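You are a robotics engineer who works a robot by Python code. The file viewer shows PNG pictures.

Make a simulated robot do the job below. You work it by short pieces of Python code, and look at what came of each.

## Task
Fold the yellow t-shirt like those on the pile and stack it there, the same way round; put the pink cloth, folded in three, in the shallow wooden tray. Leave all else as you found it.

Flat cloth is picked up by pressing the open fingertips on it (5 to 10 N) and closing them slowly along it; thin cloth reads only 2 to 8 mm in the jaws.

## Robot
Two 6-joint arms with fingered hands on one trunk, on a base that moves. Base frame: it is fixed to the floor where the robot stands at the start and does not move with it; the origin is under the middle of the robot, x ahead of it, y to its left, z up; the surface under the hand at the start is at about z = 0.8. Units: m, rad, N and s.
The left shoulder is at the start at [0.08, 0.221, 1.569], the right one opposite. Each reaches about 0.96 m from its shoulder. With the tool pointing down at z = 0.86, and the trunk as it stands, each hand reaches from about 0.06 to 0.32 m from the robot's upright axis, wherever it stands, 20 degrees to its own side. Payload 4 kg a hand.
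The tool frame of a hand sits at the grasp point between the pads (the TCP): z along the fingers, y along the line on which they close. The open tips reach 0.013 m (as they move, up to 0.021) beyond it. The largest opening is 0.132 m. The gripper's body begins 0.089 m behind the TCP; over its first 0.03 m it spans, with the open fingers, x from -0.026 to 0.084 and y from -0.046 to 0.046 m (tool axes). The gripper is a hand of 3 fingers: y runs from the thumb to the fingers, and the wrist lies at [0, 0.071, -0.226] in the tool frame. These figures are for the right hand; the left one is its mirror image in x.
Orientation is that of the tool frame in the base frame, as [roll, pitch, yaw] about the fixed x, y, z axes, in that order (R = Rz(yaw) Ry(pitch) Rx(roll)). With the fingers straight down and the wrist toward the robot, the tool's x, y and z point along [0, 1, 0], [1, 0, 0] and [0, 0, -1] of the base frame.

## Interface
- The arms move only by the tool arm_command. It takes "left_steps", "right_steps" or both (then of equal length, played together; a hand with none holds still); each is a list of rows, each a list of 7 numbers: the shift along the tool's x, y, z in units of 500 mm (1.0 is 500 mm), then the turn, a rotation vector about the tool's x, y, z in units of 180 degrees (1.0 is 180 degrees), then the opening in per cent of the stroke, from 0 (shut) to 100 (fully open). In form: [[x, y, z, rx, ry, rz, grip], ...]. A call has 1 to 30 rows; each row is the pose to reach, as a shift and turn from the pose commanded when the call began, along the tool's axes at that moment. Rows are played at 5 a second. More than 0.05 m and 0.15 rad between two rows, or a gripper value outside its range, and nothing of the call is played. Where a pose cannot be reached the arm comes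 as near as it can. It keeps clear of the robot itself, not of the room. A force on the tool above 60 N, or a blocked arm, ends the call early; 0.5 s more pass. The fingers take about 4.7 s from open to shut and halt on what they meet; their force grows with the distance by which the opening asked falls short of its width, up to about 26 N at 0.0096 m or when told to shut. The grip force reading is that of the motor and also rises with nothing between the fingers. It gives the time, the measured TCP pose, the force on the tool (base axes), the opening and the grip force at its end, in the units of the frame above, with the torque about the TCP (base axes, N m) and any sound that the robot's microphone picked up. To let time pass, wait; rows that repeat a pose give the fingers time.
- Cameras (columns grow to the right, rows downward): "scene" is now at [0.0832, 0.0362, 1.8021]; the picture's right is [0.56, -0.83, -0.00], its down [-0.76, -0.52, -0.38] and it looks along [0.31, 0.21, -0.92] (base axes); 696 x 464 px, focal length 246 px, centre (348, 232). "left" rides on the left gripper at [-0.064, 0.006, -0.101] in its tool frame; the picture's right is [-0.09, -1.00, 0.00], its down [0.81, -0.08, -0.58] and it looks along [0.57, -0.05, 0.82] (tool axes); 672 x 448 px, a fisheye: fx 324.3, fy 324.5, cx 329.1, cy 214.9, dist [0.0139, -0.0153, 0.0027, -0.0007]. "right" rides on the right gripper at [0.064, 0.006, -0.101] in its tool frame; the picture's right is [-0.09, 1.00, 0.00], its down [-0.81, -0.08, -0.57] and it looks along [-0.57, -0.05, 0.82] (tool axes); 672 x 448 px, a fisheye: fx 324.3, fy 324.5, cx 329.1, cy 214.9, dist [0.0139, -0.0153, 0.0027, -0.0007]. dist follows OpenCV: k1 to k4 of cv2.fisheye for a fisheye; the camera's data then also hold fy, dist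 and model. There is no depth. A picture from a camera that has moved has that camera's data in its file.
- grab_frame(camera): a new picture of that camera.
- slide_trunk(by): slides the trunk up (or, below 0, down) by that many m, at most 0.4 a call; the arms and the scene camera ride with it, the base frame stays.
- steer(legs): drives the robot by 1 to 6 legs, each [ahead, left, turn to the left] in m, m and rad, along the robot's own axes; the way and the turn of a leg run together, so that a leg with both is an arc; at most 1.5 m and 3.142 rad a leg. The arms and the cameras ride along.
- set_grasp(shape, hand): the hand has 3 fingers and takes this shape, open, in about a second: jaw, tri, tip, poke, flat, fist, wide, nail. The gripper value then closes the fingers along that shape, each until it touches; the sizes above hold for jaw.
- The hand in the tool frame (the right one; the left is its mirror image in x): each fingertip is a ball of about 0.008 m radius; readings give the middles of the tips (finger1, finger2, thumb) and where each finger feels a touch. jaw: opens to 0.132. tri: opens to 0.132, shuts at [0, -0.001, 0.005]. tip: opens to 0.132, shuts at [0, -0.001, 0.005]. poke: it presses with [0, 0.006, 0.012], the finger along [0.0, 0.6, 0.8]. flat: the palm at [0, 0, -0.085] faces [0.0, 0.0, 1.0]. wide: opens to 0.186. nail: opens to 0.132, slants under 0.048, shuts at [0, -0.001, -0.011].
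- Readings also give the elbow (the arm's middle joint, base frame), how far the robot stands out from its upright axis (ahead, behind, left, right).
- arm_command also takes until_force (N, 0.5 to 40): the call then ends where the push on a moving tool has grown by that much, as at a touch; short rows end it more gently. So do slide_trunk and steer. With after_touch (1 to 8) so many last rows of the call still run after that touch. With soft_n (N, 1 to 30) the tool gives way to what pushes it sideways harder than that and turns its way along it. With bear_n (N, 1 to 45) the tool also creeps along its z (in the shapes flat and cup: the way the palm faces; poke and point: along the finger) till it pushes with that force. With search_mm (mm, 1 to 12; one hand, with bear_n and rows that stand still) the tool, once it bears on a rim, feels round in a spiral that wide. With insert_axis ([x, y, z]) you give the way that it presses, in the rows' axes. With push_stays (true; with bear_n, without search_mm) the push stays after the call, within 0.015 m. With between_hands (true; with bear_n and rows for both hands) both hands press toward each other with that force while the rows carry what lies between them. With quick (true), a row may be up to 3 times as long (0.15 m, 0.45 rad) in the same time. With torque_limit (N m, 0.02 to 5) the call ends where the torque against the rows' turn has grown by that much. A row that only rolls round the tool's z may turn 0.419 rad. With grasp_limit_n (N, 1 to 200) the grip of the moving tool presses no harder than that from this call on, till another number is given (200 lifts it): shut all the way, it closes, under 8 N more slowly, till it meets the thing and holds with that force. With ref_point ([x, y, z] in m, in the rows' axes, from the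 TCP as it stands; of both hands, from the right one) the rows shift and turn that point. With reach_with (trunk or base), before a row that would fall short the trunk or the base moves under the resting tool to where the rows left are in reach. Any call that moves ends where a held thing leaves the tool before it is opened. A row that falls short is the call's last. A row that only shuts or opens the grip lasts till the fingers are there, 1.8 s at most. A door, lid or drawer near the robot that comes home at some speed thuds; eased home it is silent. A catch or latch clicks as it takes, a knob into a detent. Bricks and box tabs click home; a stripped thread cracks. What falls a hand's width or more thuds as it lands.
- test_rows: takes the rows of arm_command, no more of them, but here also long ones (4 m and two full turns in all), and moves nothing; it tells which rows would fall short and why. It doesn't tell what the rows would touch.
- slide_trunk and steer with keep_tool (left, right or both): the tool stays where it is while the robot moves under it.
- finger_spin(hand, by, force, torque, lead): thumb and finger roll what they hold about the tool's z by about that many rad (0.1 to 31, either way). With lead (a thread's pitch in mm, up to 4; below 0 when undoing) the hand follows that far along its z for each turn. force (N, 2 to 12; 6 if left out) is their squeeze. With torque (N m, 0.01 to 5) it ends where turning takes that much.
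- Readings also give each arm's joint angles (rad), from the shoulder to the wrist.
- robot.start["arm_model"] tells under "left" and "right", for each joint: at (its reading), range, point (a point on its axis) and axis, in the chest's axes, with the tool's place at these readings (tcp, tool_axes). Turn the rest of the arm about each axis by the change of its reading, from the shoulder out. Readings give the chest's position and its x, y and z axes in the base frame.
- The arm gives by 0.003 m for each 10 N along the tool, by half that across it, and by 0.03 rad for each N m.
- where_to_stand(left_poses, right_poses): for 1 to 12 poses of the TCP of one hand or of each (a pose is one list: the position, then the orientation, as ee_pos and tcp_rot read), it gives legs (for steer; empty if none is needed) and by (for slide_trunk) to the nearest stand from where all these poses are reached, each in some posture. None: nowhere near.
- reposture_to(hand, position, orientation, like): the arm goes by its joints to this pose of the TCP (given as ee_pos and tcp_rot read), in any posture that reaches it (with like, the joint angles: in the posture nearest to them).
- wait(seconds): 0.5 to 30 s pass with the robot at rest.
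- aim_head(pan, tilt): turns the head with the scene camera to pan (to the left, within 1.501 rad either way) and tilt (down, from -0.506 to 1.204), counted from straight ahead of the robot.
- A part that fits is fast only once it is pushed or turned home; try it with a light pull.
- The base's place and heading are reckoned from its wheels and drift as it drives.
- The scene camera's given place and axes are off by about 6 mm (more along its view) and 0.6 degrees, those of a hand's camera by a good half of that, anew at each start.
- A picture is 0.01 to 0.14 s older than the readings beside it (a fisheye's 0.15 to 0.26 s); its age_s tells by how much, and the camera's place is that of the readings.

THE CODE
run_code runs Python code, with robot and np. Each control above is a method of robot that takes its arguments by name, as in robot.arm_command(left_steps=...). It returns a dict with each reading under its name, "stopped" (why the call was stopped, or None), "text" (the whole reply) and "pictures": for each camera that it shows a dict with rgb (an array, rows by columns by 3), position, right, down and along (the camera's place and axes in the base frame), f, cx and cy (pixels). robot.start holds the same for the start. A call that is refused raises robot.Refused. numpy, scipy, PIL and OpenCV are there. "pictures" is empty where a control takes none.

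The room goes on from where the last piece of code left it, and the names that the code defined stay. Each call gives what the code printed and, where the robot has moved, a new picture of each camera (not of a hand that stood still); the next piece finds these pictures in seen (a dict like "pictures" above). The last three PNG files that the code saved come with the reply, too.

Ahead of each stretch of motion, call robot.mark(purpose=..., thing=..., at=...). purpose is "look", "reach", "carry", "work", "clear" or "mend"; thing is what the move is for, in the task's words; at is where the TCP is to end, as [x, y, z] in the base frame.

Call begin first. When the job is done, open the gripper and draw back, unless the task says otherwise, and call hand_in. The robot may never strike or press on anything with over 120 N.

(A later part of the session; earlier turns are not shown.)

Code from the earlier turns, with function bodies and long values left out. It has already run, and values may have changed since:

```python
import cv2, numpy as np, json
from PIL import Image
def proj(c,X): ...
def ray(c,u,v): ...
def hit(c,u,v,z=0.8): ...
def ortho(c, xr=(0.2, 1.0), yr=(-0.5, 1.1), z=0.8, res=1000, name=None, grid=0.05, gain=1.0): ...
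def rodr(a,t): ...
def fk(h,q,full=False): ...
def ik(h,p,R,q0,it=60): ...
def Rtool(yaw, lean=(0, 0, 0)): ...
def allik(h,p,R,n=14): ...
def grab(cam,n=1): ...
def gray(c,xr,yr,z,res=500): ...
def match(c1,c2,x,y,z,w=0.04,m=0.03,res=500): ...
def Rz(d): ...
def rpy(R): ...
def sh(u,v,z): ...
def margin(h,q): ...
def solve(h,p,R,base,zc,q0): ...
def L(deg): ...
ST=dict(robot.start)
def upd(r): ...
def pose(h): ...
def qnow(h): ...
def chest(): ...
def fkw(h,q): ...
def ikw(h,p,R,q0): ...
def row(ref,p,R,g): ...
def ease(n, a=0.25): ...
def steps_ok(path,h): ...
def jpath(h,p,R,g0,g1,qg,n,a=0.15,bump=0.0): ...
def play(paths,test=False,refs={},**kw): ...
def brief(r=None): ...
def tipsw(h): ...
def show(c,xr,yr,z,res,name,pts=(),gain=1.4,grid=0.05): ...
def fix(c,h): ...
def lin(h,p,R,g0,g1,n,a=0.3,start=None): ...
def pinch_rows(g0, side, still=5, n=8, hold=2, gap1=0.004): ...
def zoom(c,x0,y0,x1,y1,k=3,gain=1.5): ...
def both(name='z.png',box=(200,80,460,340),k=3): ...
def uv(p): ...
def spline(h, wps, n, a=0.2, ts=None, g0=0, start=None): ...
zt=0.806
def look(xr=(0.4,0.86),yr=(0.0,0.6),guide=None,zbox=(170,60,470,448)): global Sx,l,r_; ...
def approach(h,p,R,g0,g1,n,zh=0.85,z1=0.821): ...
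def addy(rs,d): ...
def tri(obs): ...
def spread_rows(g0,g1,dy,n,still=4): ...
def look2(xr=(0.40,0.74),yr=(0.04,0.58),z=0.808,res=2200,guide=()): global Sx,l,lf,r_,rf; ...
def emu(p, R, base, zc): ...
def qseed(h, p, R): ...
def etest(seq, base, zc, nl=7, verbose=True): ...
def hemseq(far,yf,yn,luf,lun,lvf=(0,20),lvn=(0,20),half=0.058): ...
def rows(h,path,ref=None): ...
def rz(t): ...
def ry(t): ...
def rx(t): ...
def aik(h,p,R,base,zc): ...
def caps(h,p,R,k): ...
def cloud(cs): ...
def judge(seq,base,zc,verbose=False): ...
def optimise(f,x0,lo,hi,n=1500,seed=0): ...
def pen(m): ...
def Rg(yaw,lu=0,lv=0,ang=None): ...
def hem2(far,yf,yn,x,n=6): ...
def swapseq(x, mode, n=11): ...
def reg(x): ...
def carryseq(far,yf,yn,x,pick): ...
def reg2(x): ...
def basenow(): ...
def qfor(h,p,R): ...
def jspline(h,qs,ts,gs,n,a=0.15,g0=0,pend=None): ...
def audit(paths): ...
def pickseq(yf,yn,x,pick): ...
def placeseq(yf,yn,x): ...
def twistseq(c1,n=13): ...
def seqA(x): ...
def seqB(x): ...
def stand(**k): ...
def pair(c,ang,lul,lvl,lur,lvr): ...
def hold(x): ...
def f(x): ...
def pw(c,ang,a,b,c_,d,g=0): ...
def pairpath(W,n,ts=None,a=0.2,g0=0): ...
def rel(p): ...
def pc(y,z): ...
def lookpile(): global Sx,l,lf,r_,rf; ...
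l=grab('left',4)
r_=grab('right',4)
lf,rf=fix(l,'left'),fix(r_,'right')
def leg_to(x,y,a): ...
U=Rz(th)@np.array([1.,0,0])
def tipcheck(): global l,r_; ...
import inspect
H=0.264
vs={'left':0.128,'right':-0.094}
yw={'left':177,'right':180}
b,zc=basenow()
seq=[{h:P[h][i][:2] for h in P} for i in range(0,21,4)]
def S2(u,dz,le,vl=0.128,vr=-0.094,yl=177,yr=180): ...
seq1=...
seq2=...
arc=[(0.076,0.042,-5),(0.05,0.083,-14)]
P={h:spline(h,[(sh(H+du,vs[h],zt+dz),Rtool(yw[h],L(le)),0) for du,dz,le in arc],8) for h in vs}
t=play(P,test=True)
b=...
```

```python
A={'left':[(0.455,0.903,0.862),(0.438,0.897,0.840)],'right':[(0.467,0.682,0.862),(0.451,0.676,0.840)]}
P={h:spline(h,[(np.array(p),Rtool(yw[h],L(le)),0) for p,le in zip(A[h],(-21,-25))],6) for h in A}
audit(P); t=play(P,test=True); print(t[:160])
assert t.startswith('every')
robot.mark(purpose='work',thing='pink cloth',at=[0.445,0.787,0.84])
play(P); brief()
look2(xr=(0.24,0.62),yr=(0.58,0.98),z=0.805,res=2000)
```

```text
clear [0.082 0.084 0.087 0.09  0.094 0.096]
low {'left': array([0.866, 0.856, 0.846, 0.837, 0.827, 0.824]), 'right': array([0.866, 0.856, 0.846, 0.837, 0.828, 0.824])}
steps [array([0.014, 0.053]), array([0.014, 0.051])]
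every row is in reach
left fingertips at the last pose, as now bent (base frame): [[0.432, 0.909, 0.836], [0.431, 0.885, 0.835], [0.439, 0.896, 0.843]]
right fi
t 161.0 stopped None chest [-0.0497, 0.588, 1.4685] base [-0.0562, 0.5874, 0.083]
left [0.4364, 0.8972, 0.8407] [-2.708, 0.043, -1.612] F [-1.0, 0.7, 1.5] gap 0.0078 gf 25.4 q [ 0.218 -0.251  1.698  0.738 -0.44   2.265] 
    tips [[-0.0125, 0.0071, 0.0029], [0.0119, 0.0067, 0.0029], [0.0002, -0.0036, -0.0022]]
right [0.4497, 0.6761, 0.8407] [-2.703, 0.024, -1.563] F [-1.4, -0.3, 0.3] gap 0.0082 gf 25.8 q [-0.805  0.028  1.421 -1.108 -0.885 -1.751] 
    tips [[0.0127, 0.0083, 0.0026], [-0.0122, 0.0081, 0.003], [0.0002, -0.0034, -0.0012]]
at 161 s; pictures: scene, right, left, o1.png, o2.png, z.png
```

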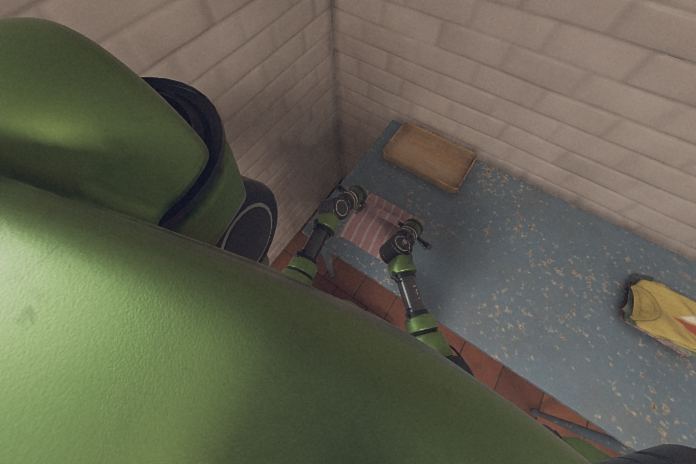

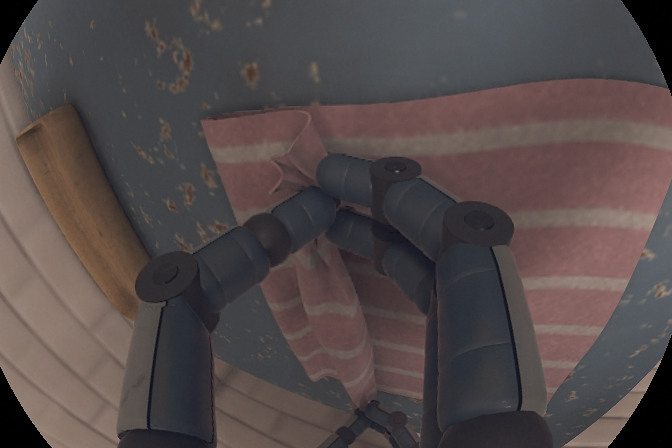

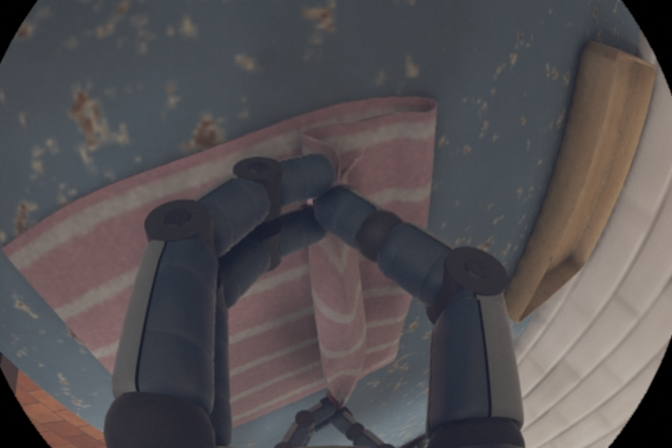

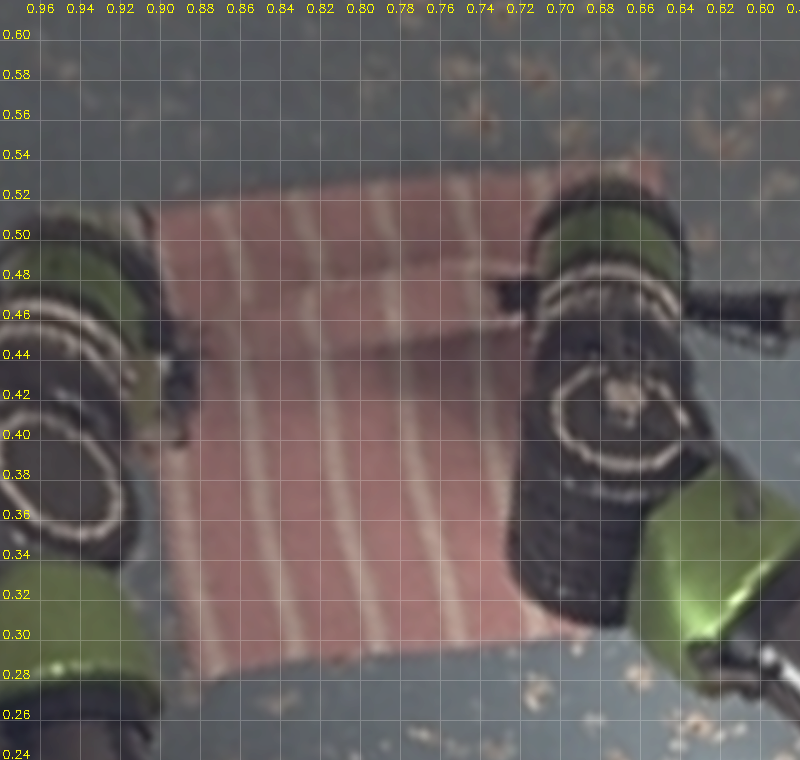

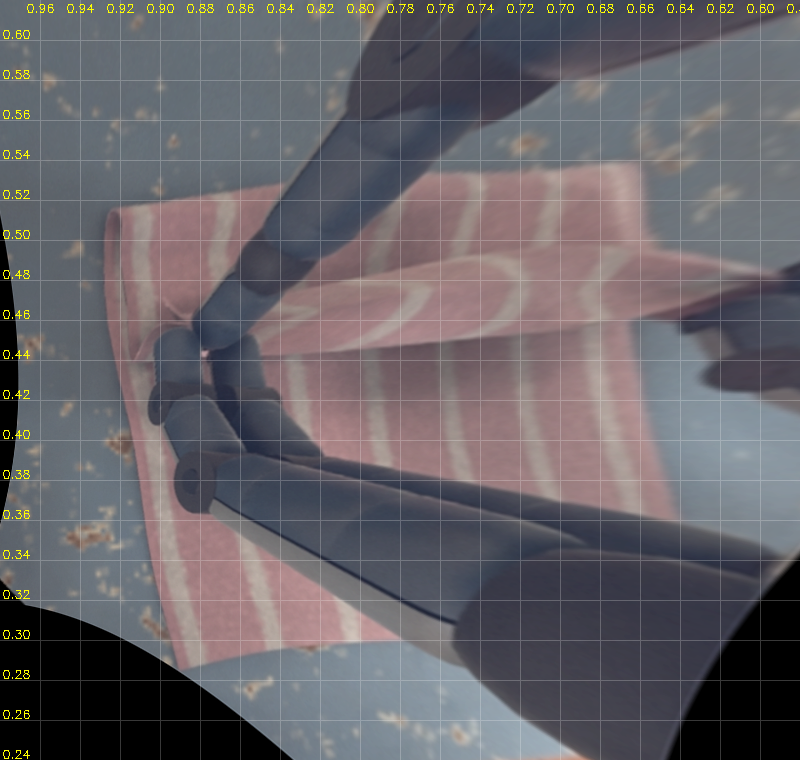

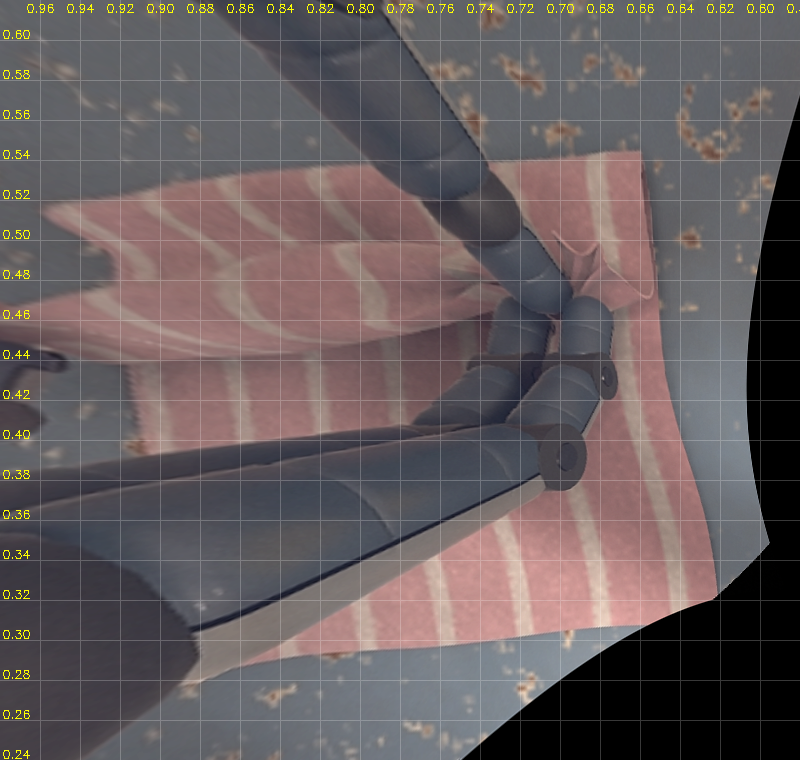

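```python
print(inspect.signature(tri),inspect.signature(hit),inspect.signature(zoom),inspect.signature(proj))
a=Image.fromarray(l['rgb']).crop((260,70,480,220)).resize((1320,900),Image.BICUBIC); a.point(lambda v:min(255,v*1.6)).save('o1.png')
a=Image.fromarray(r_['rgb']).crop((180,80,400,230)).resize((1320,900),Image.BICUBIC); a.point(lambda v:min(255,v*1.5)).save('o2.png')
for n,c,px,z in [('hingeL',lf,(436,105),0.806),('nearL',lf,(3,248),0.802),('bendL',lf,(303,135),0.812),('hingeR',rf,(201,121),0.806),('bendR',rf,(310,113),0.812),('hingeL_r',rf,(310,378),0.806),('hingeR_l',lf,(397,358),0.806)]:
    try: print(n,hit(c,*px,z).round(3))
    except Exception as e: print(n,e)
print(lf['position'],rf['position'])
```

```text
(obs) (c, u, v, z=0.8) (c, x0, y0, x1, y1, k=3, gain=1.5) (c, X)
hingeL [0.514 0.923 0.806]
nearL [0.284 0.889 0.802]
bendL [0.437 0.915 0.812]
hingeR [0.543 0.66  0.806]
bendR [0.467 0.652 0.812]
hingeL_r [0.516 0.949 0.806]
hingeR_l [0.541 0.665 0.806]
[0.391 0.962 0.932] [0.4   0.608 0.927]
at 161 s; pictures: o1.png, o2.png
```

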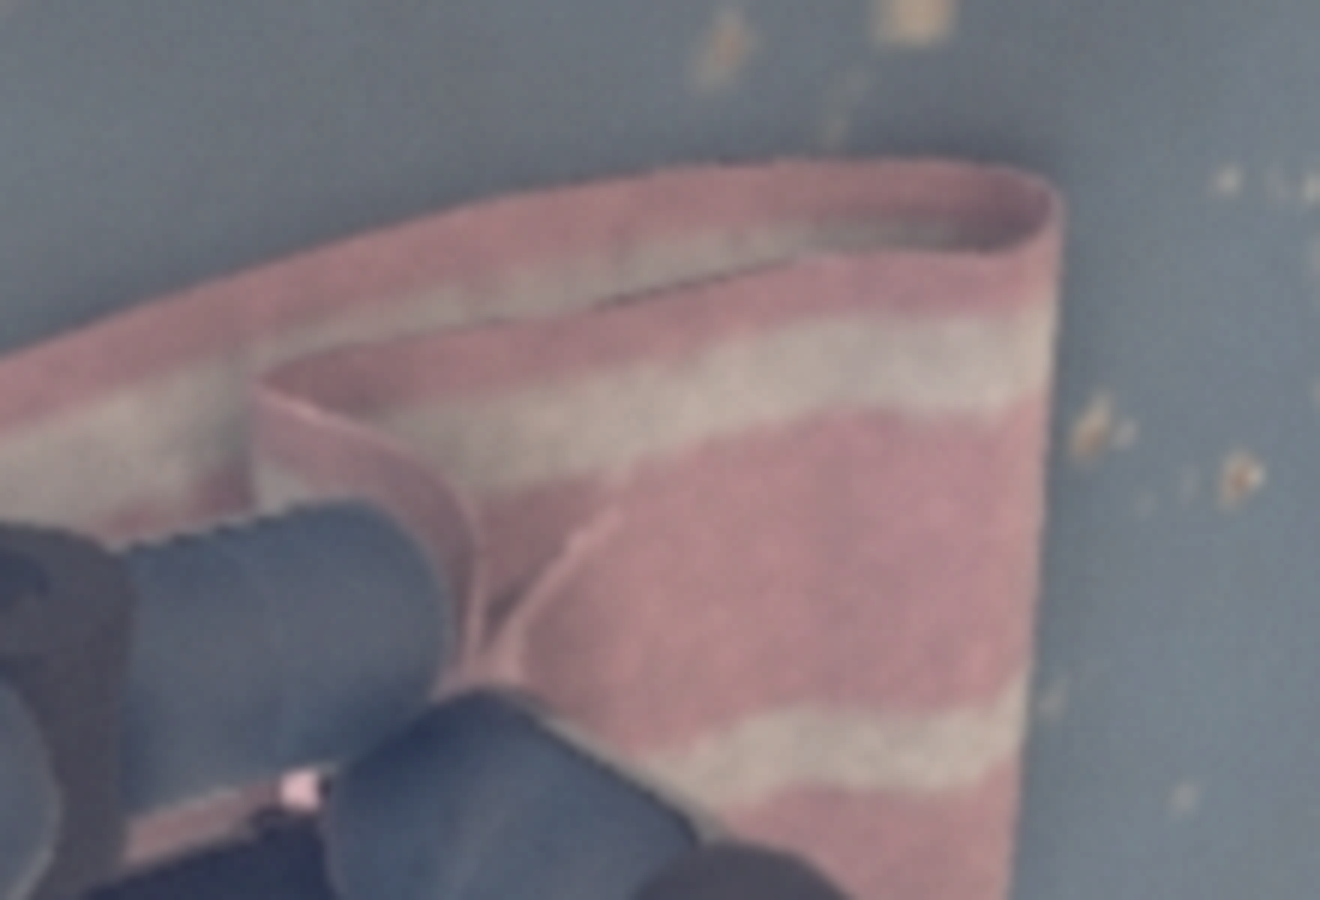

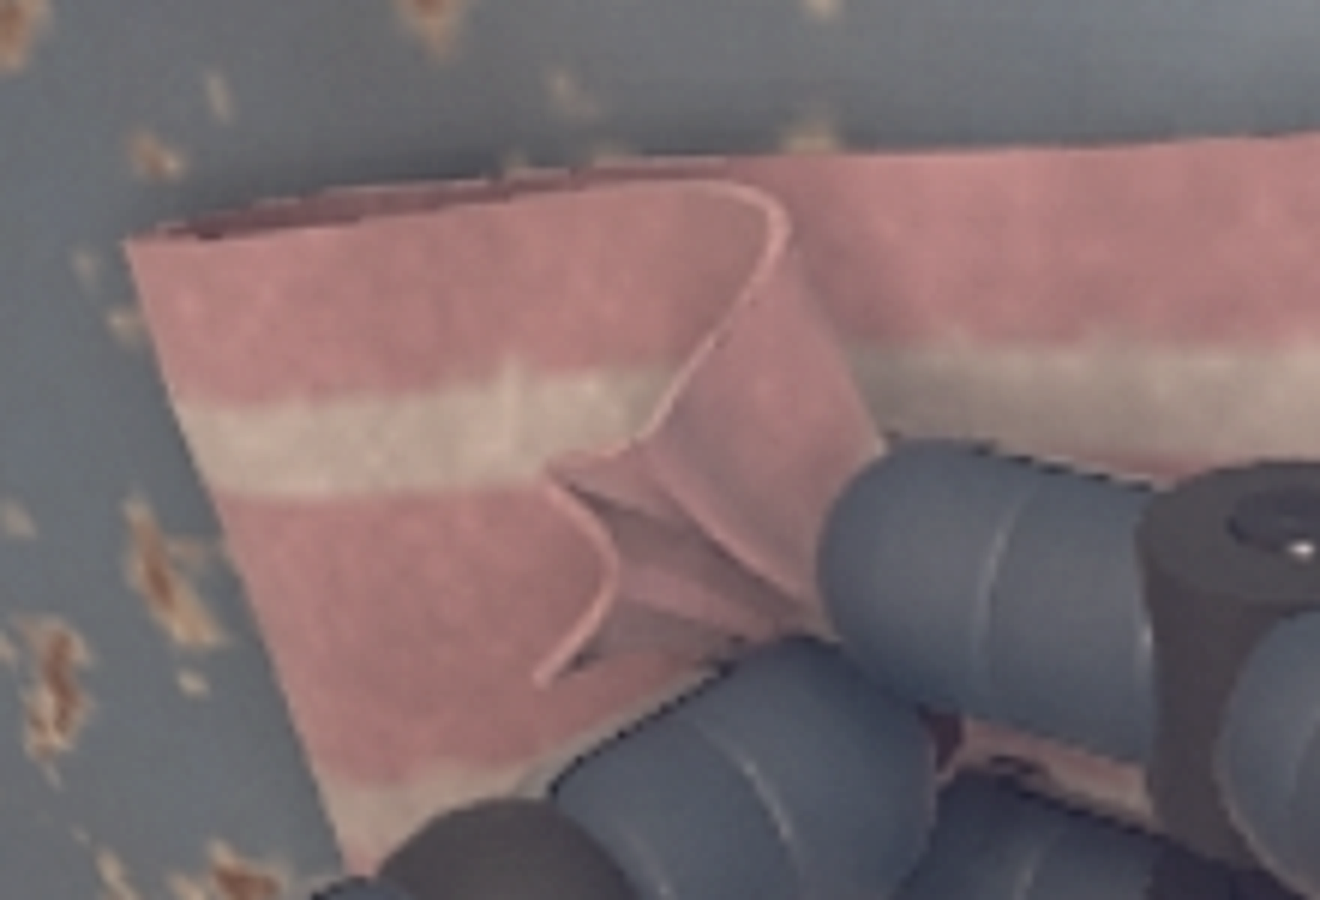

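```python
N={'left':np.array([0.284,0.889,0]),'right':np.array([0.306,0.620,0])}
def yy(h,u): return (0.897+(u-0.153)*0.1) if h=='left' else (0.676+(u-0.145)*0.1)
def W(h,u,z): return np.array([N[h][0]+u,yy(h,u),z])
up_=[(0.215,0.882,-17),(0.272,0.908,-10)]; dn_=[(0.24,0.878,-18),(0.203,0.841,-25)]
P={}
for h in N:
    a=spline(h,[(W(h,u,z),Rtool(yw[h],L(le)),0) for u,z,le in up_],8)
    P[h]=a+spline(h,[(W(h,u,z),Rtool(yw[h],L(le)),0) for u,z,le in dn_],8,start=a[-1][:2])
audit(P); t=play(P,test=True); print(t[:160])
assert t.startswith('every')
robot.mark(purpose='mend',thing='pink cloth',at=((P['left'][-1][0]+P['right'][-1][0])/2).round(3).tolist())
play(P); brief()
look2(xr=(0.24,0.62),yr=(0.58,0.98),z=0.805,res=2000)
```

```text
clear [0.095 0.088 0.083 0.08  0.077 0.076 0.075 0.074 0.075 0.076 0.078 0.08  0.083 0.087 0.092 0.093]
low {'left': array([0.829, 0.841, 0.855, 0.867, 0.876, 0.885, 0.891, 0.893, 0.891, 0.882, 0.873, 0.862, 0.851, 0.839, 0.828, 0.825]), 'right': array([0.829, 0.842, 0.855, 0.867, 0.876, 0.885, 0.891, 0.894, 0.891, 0.882, 0.873, 0.863, 0.851, 0.84 , 0.829, 0.825])}
steps [array([0.024, 0.044]), array([0.026, 0.045])]
every row is in reach
left fingertips at the last pose, as now bent (base frame): [[0.483, 0.913, 0.836], [0.482, 0.889, 0.835], [0.49, 0.901, 0.843]]
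right fin
t 165.5 stopped None chest [-0.0493, 0.5881, 1.4685] base [-0.0562, 0.5874, 0.083]
left [0.4873, 0.9002, 0.8416] [-2.708, 0.048, -1.613] F [-0.8, 1.2, 1.4] gap 0.0078 gf 25.6 q [ 0.18  -0.124  1.587  0.656 -0.426  2.354] 
    tips [[-0.0125, 0.0071, 0.0029], [0.0119, 0.0067, 0.0029], [0.0002, -0.0036, -0.0022]]
right [0.5091, 0.6814, 0.8412] [-2.707, 0.022, -1.569] F [-1.2, -1.2, 0.2] gap 0.0082 gf 26.1 q [-0.705  0.154  1.272 -1.098 -0.791 -1.784] 
    tips [[0.0127, 0.0083, 0.0026], [-0.0122, 0.0081, 0.003], [0.0002, -0.0034, -0.0012]]
at 166 s; pictures: scene, right, left, o1.png, o2.png, z.png
```

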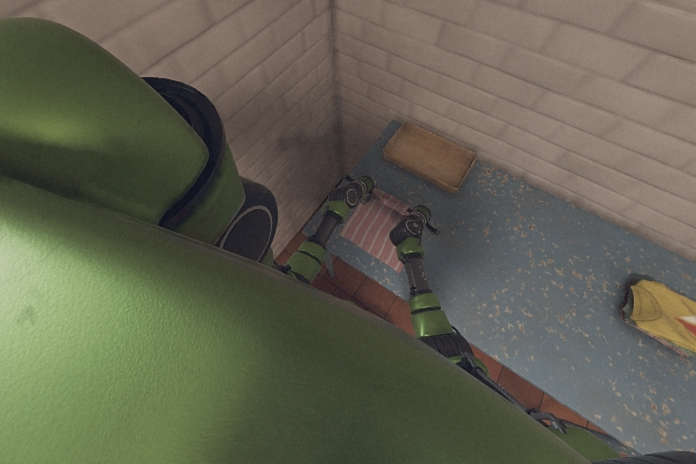

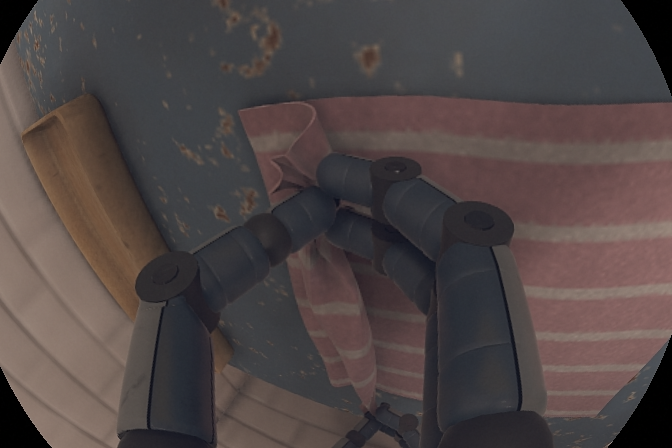

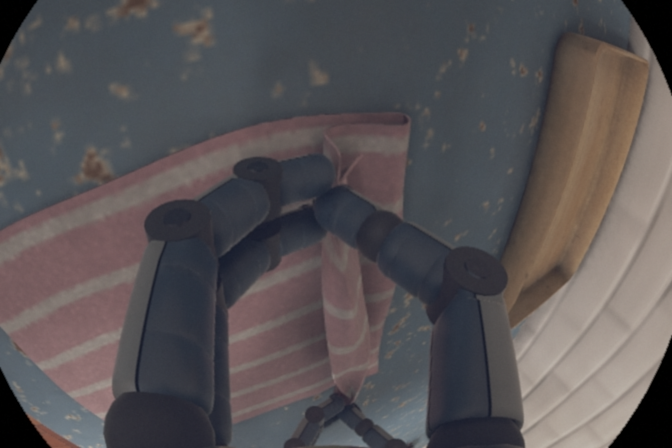

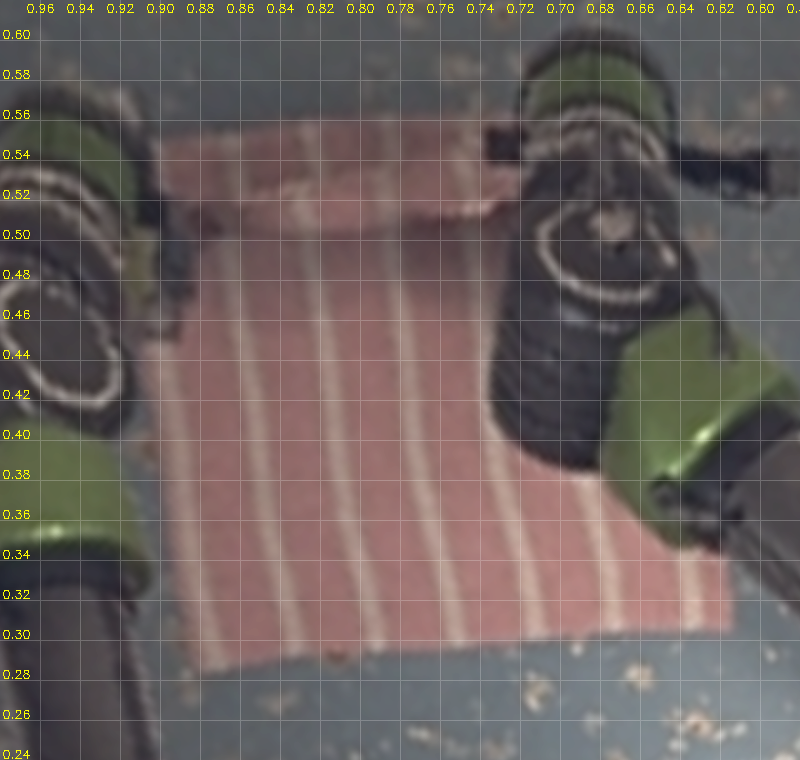

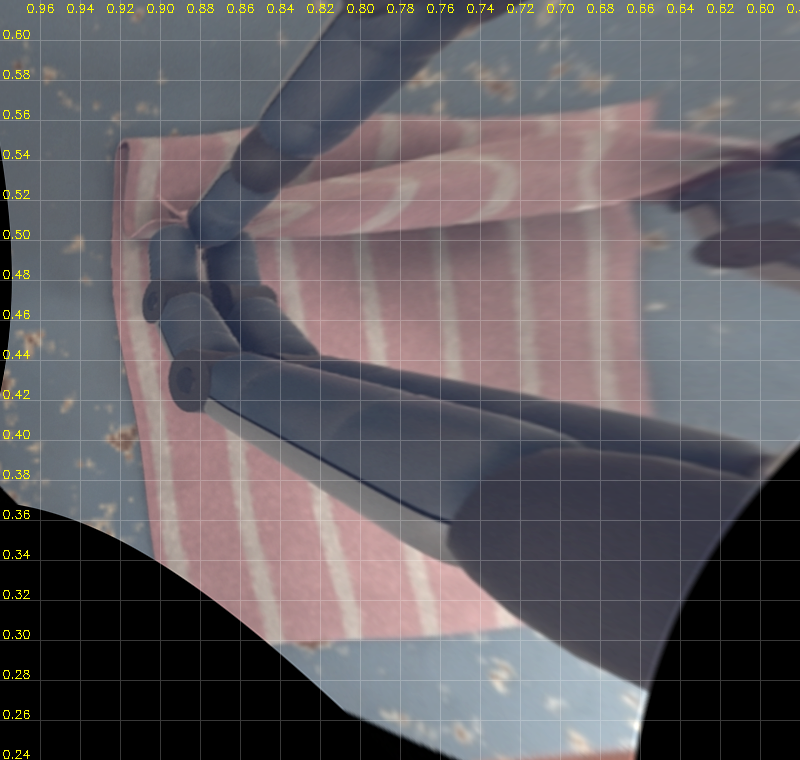

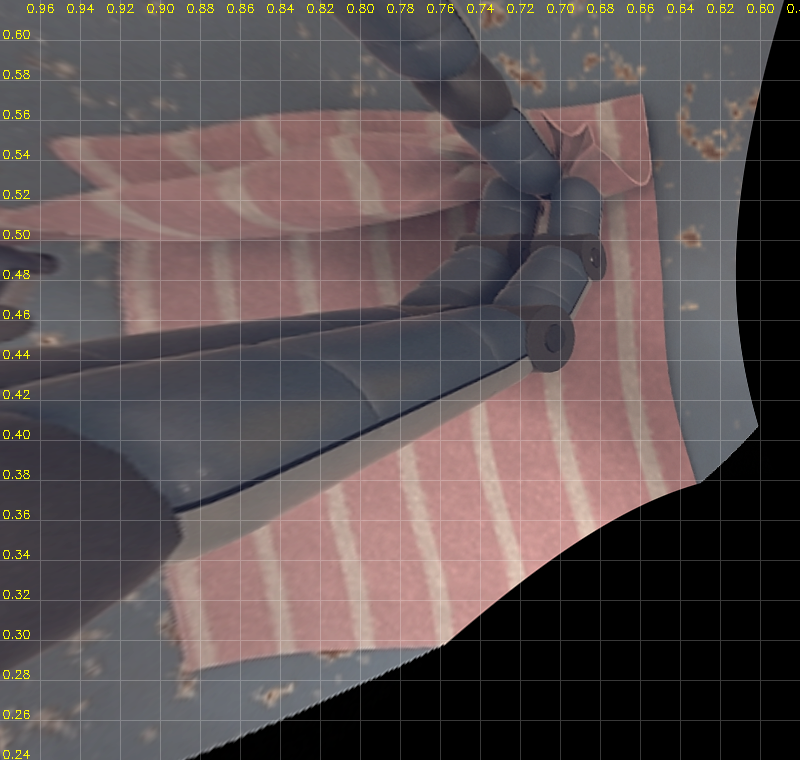

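```python
R_=[(0.199,0.837,-25,0),(0.193,0.832,-24,5),(0.187,0.828,-22,10),(0.182,0.826,-20,14),(0.176,0.8245,-17,18),(0.167,0.823,-13,20),(0.155,0.8215,-9,20),(0.141,0.8205,-5,20),(0.126,0.820,-2,20),(0.111,0.820,0,20),(0.096,0.822,0,22),(0.082,0.831,0,25),(0.072,0.843,0,28),(0.067,0.850,0,28)]
P={h:[(W(h,u,z),Rtool(yw[h],L(le)),g) for u,z,le,g in R_] for h in N}
audit(P); t=play(P,test=True); print(t[:160])
assert t.startswith('every')
robot.mark(purpose='work',thing='pink cloth',at=((P['left'][-1][0]+P['right'][-1][0])/2).round(3).tolist())
play(P); brief()
look2(xr=(0.24,0.62),yr=(0.58,0.98),z=0.805,res=2000)
```

```text
clear [0.094 0.094 0.091 0.089 0.086 0.083 0.08  0.078 0.077 0.077 0.077 0.077 0.077 0.077]
low {'left': array([0.821, 0.814, 0.809, 0.807, 0.806, 0.805, 0.805, 0.806, 0.806, 0.807, 0.809, 0.818, 0.83 , 0.837]), 'right': array([0.821, 0.815, 0.81 , 0.807, 0.806, 0.805, 0.805, 0.806, 0.806, 0.807, 0.809, 0.818, 0.83 , 0.837])}
steps [array([0.017, 0.07 ]), array([0.017, 0.07 ])]
every row is in reach
left fingertips at the last pose, as now bent (base frame): [[0.345, 0.902, 0.846], [0.343, 0.878, 0.846], [0.354, 0.889, 0.85]]
right fin
t 168.9 stopped None chest [-0.0502, 0.5877, 1.4685] base [-0.0562, 0.5874, 0.083]
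left [0.3509, 0.8887, 0.8496] [-3.136, 0.0, -1.625] F [-0.2, 0.1, 1.0] gap 0.0367 gf 0.0 q [ 0.204 -0.272  1.89   0.265 -0.96   2.724] 
    tips [[-0.0123, 0.0272, 0.0052], [0.012, 0.0263, 0.0053], [0.0009, -0.0279, 0.0038]]
right [0.3725, 0.6677, 0.8501] [3.14, 0.002, -1.569] F [-0.4, -0.7, -0.2] gap 0.0371 gf 0.0 q [-0.773  0.019  1.609 -0.55  -1.182 -2.192] 
    tips [[0.0122, 0.0266, 0.0053], [-0.0121, 0.0268, 0.0048], [0.0005, -0.0276, 0.0048]]
at 169 s; pictures: scene, right, left, o1.png, o2.png, z.png
```

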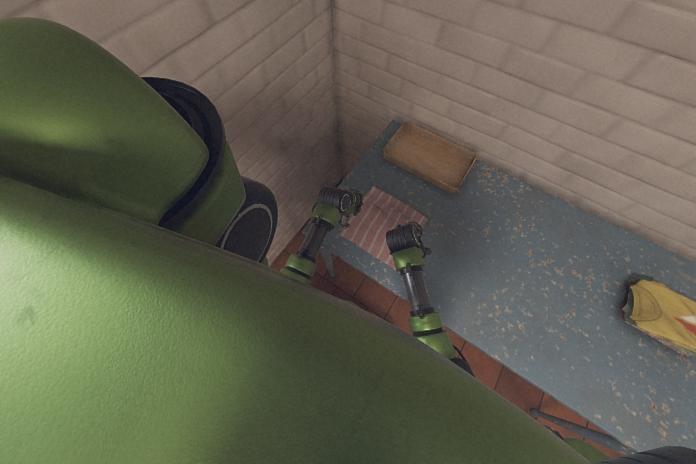

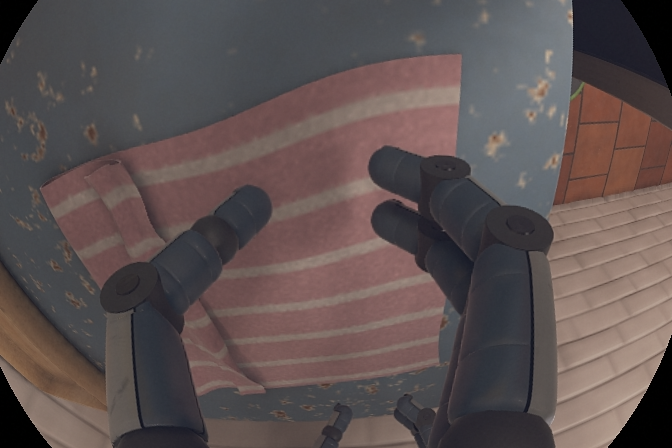

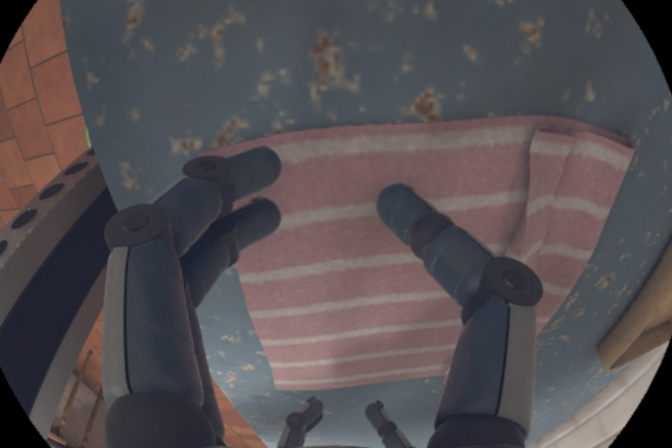

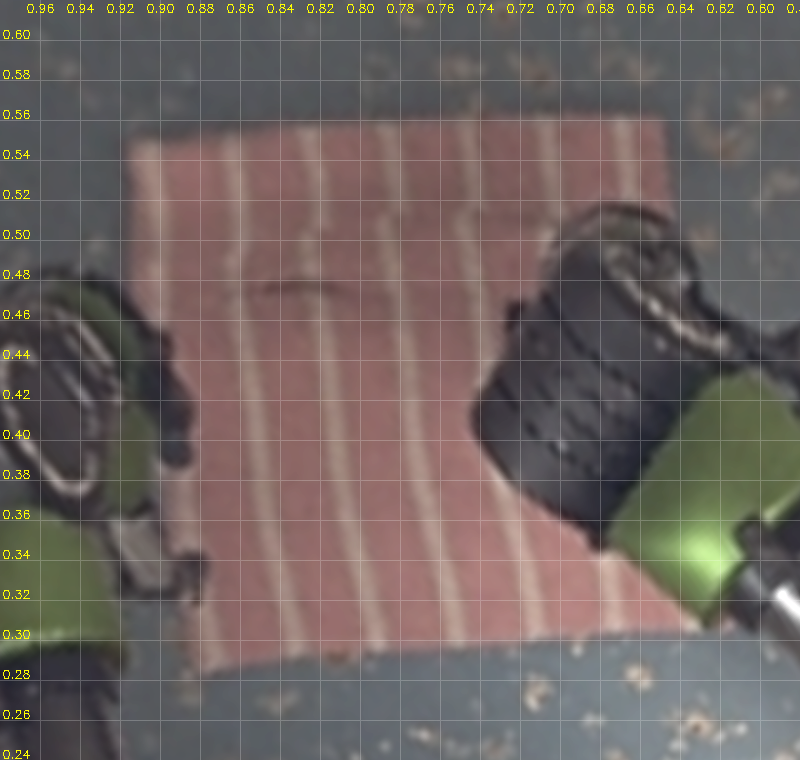

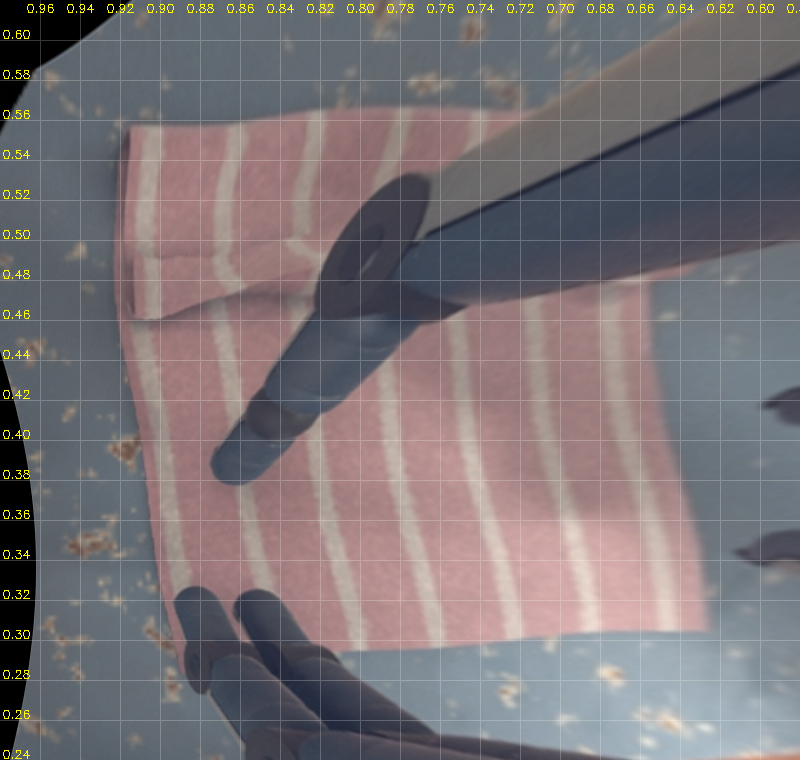

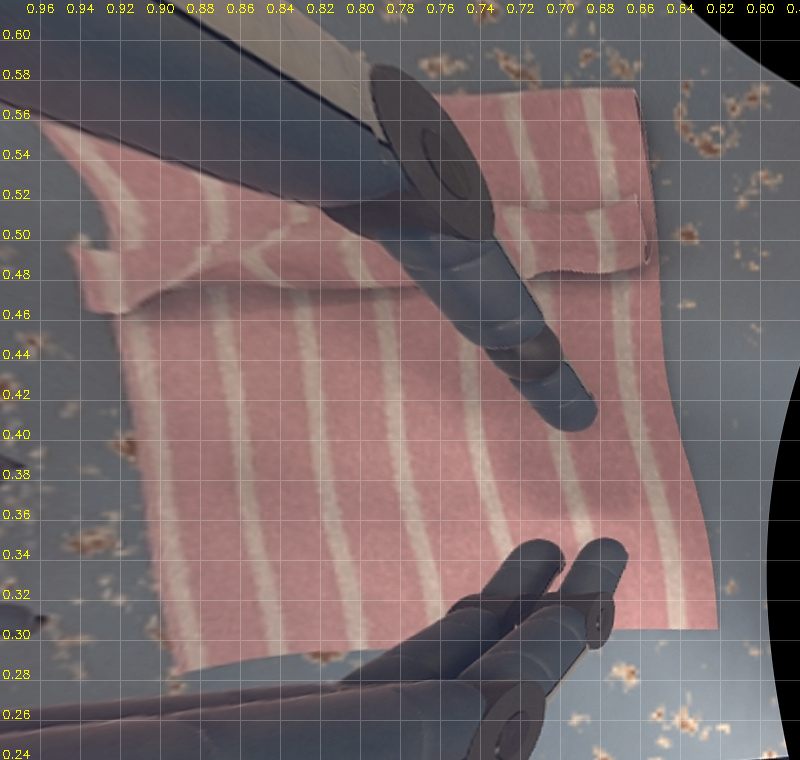

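```python
l=grab('left',4); r_=grab('right',4); Sx=grab('scene',8); lf,rf=fix(l,'left'),fix(r_,'right')
a=Image.fromarray(l['rgb']).crop((420,100,660,400)).resize((960,1200),Image.BICUBIC); a.point(lambda v:min(255,v*1.7)).save('o1.png')
a=Image.fromarray(r_['rgb']).crop((30,130,290,420)).resize((1040,1160),Image.BICUBIC); a.point(lambda v:min(255,v*1.6)).save('o2.png')
show(Sx,(0.42,0.60),(0.62,0.95),0.81,3500,'z.png',gain=1.8,grid=0.02);
print(lf['position'],rf['position'],Sx['position'])
```

```text
[0.348 0.955 0.95 ] [0.364 0.602 0.951] [0.026 0.628 1.702]
at 169 s; pictures: o1.png, o2.png, z.png
```

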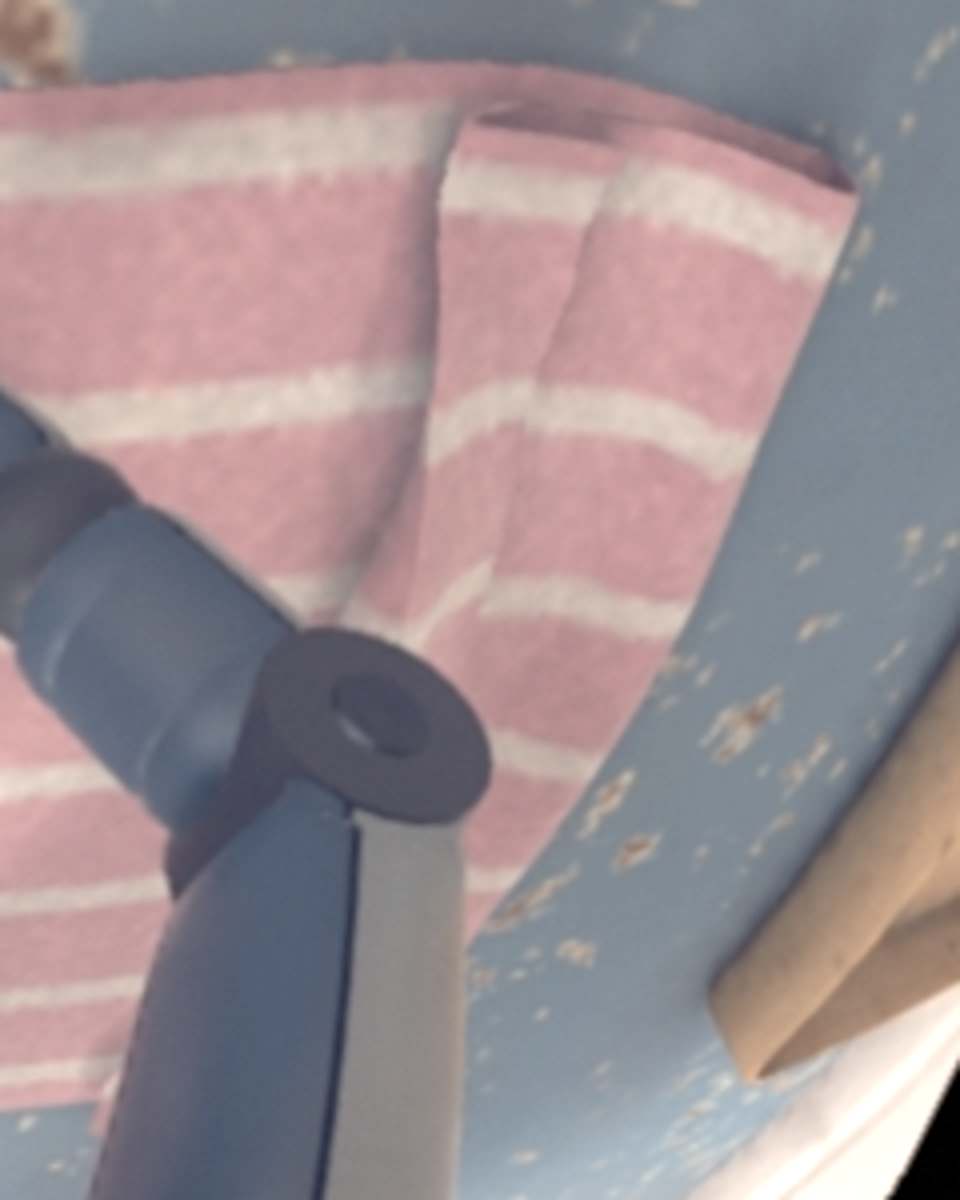

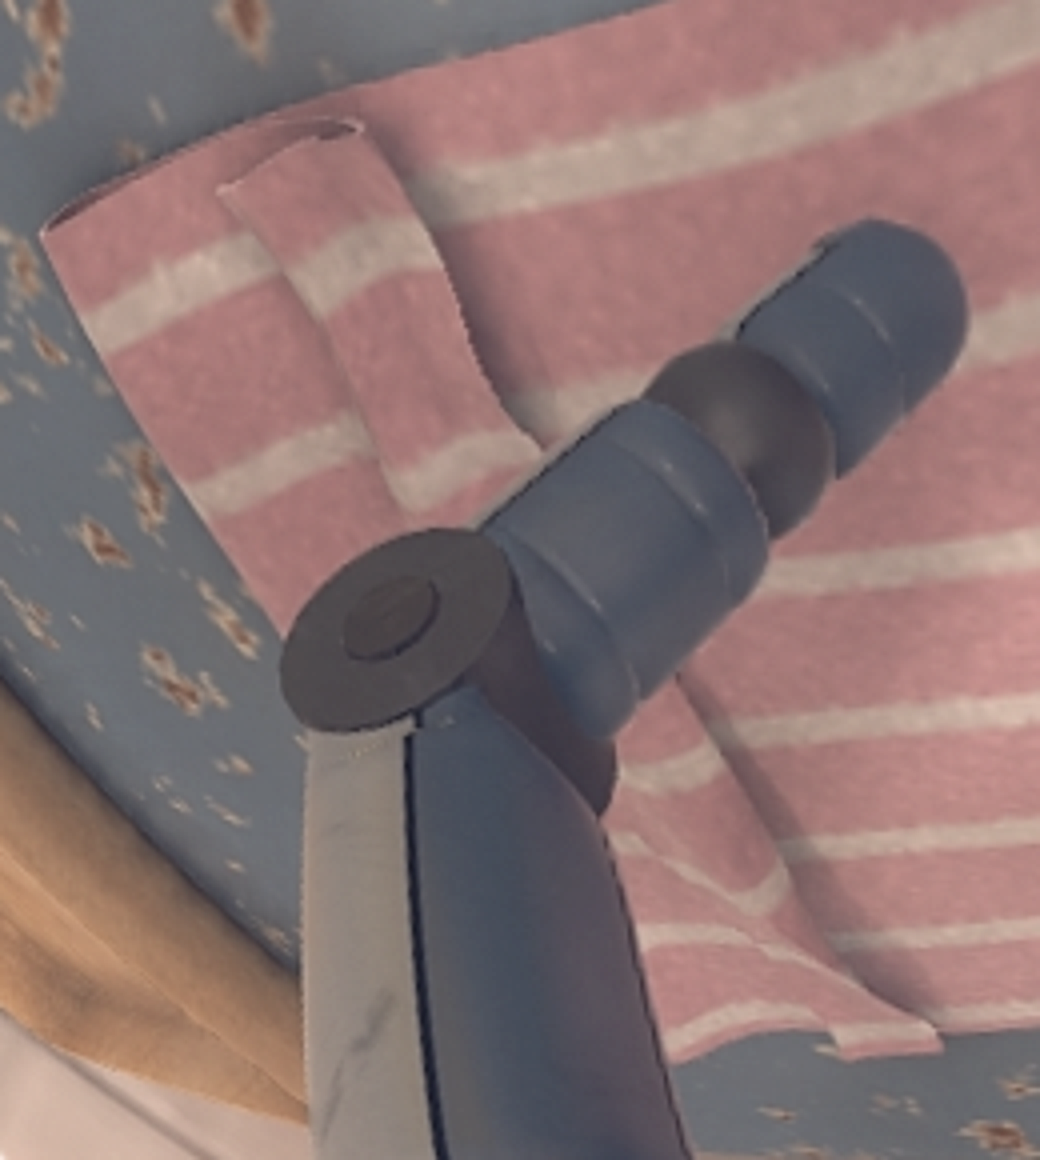

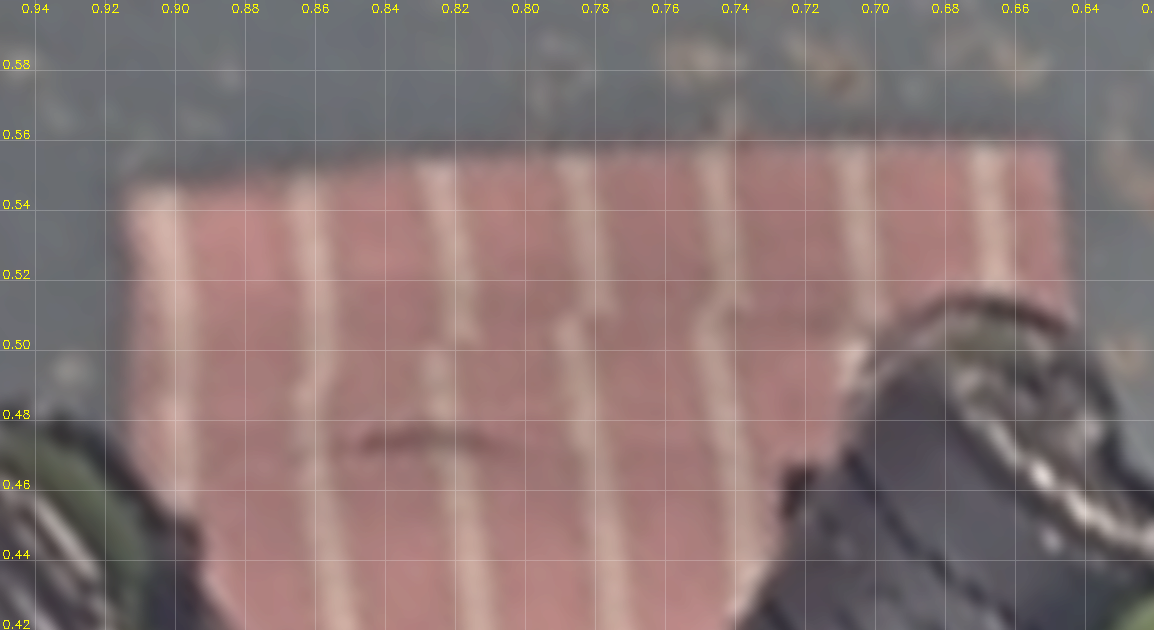

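```python
yw={'left':177,'right':184}; g_a=14
fpos={'left':np.array([0.481,0.869,0]),'right':np.array([0.502,0.700,0])}
P={}
for h in fpos:
    R=Rtool(yw[h],L(2.5)); d=np.array([np.cos(np.radians(yw[h])),np.sin(np.radians(yw[h])),0])
    p=fpos[h]-d*(0.008+g_a*0.00066); p[2]=0.826
    P[h]=approach(h,p,R,28,g_a,10,zh=0.848,z1=0.826)
audit(P); t=play(P,test=True); print(t[:160])
assert t.startswith('every')
robot.mark(purpose='mend',thing='pink cloth',at=((P['left'][-1][0]+P['right'][-1][0])/2).round(3).tolist())
play(P); brief(); print(tipsw('left').round(3),tipsw('right').round(3))
look2(xr=(0.40,0.62),yr=(0.62,0.95),z=0.811,res=3000)
```

```text
clear [0.075 0.067 0.056 0.047 0.039 0.033 0.029 0.026 0.025 0.025]
low {'left': array([0.837, 0.839, 0.841, 0.841, 0.84 , 0.837, 0.83 , 0.822, 0.815, 0.812]), 'right': array([0.838, 0.839, 0.841, 0.841, 0.84 , 0.837, 0.83 , 0.822, 0.815, 0.812])}
steps [array([0.029, 0.009]), array([0.029, 0.015])]
every row is in reach
left fingertips at the last pose, as now bent (base frame): [[0.472, 0.882, 0.822], [0.472, 0.858, 0.821], [0.526, 0.867, 0.82]]
right fin
t 171.4 stopped None chest [-0.0483, 0.5883, 1.4685] base [-0.0562, 0.5874, 0.083]
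left [0.4981, 0.8687, 0.8255] [3.093, -0.005, -1.625] F [0.4, 1.0, 0.1] gap 0.0191 gf 0.1 q [ 0.056  0.138  1.407  0.152 -0.909  2.897] 
    tips [[-0.0118, 0.0172, 0.0045], [0.012, 0.0174, 0.0044], [-0.0005, -0.018, 0.0038]]
right [0.5192, 0.7014, 0.8262] [3.1, -0.002, -1.504] F [-0.6, -1.2, 0.8] gap 0.0183 gf 0.1 q [-0.586  0.424  1.004 -0.454 -0.911 -2.354] 
    tips [[0.012, 0.0176, 0.0052], [-0.0115, 0.0169, 0.0058], [0.0001, -0.0186, 0.0043]]
[[0.481 0.881 0.822]
 [0.48  0.858 0.822]
 [0.516 0.868 0.821]] [[0.502 0.688 0.822]
 [0.501 0.712 0.821]
 [0.538 0.703 0.821]]
at 171 s; pictures: scene, right, left, o1.png, o2.png, z.png
```

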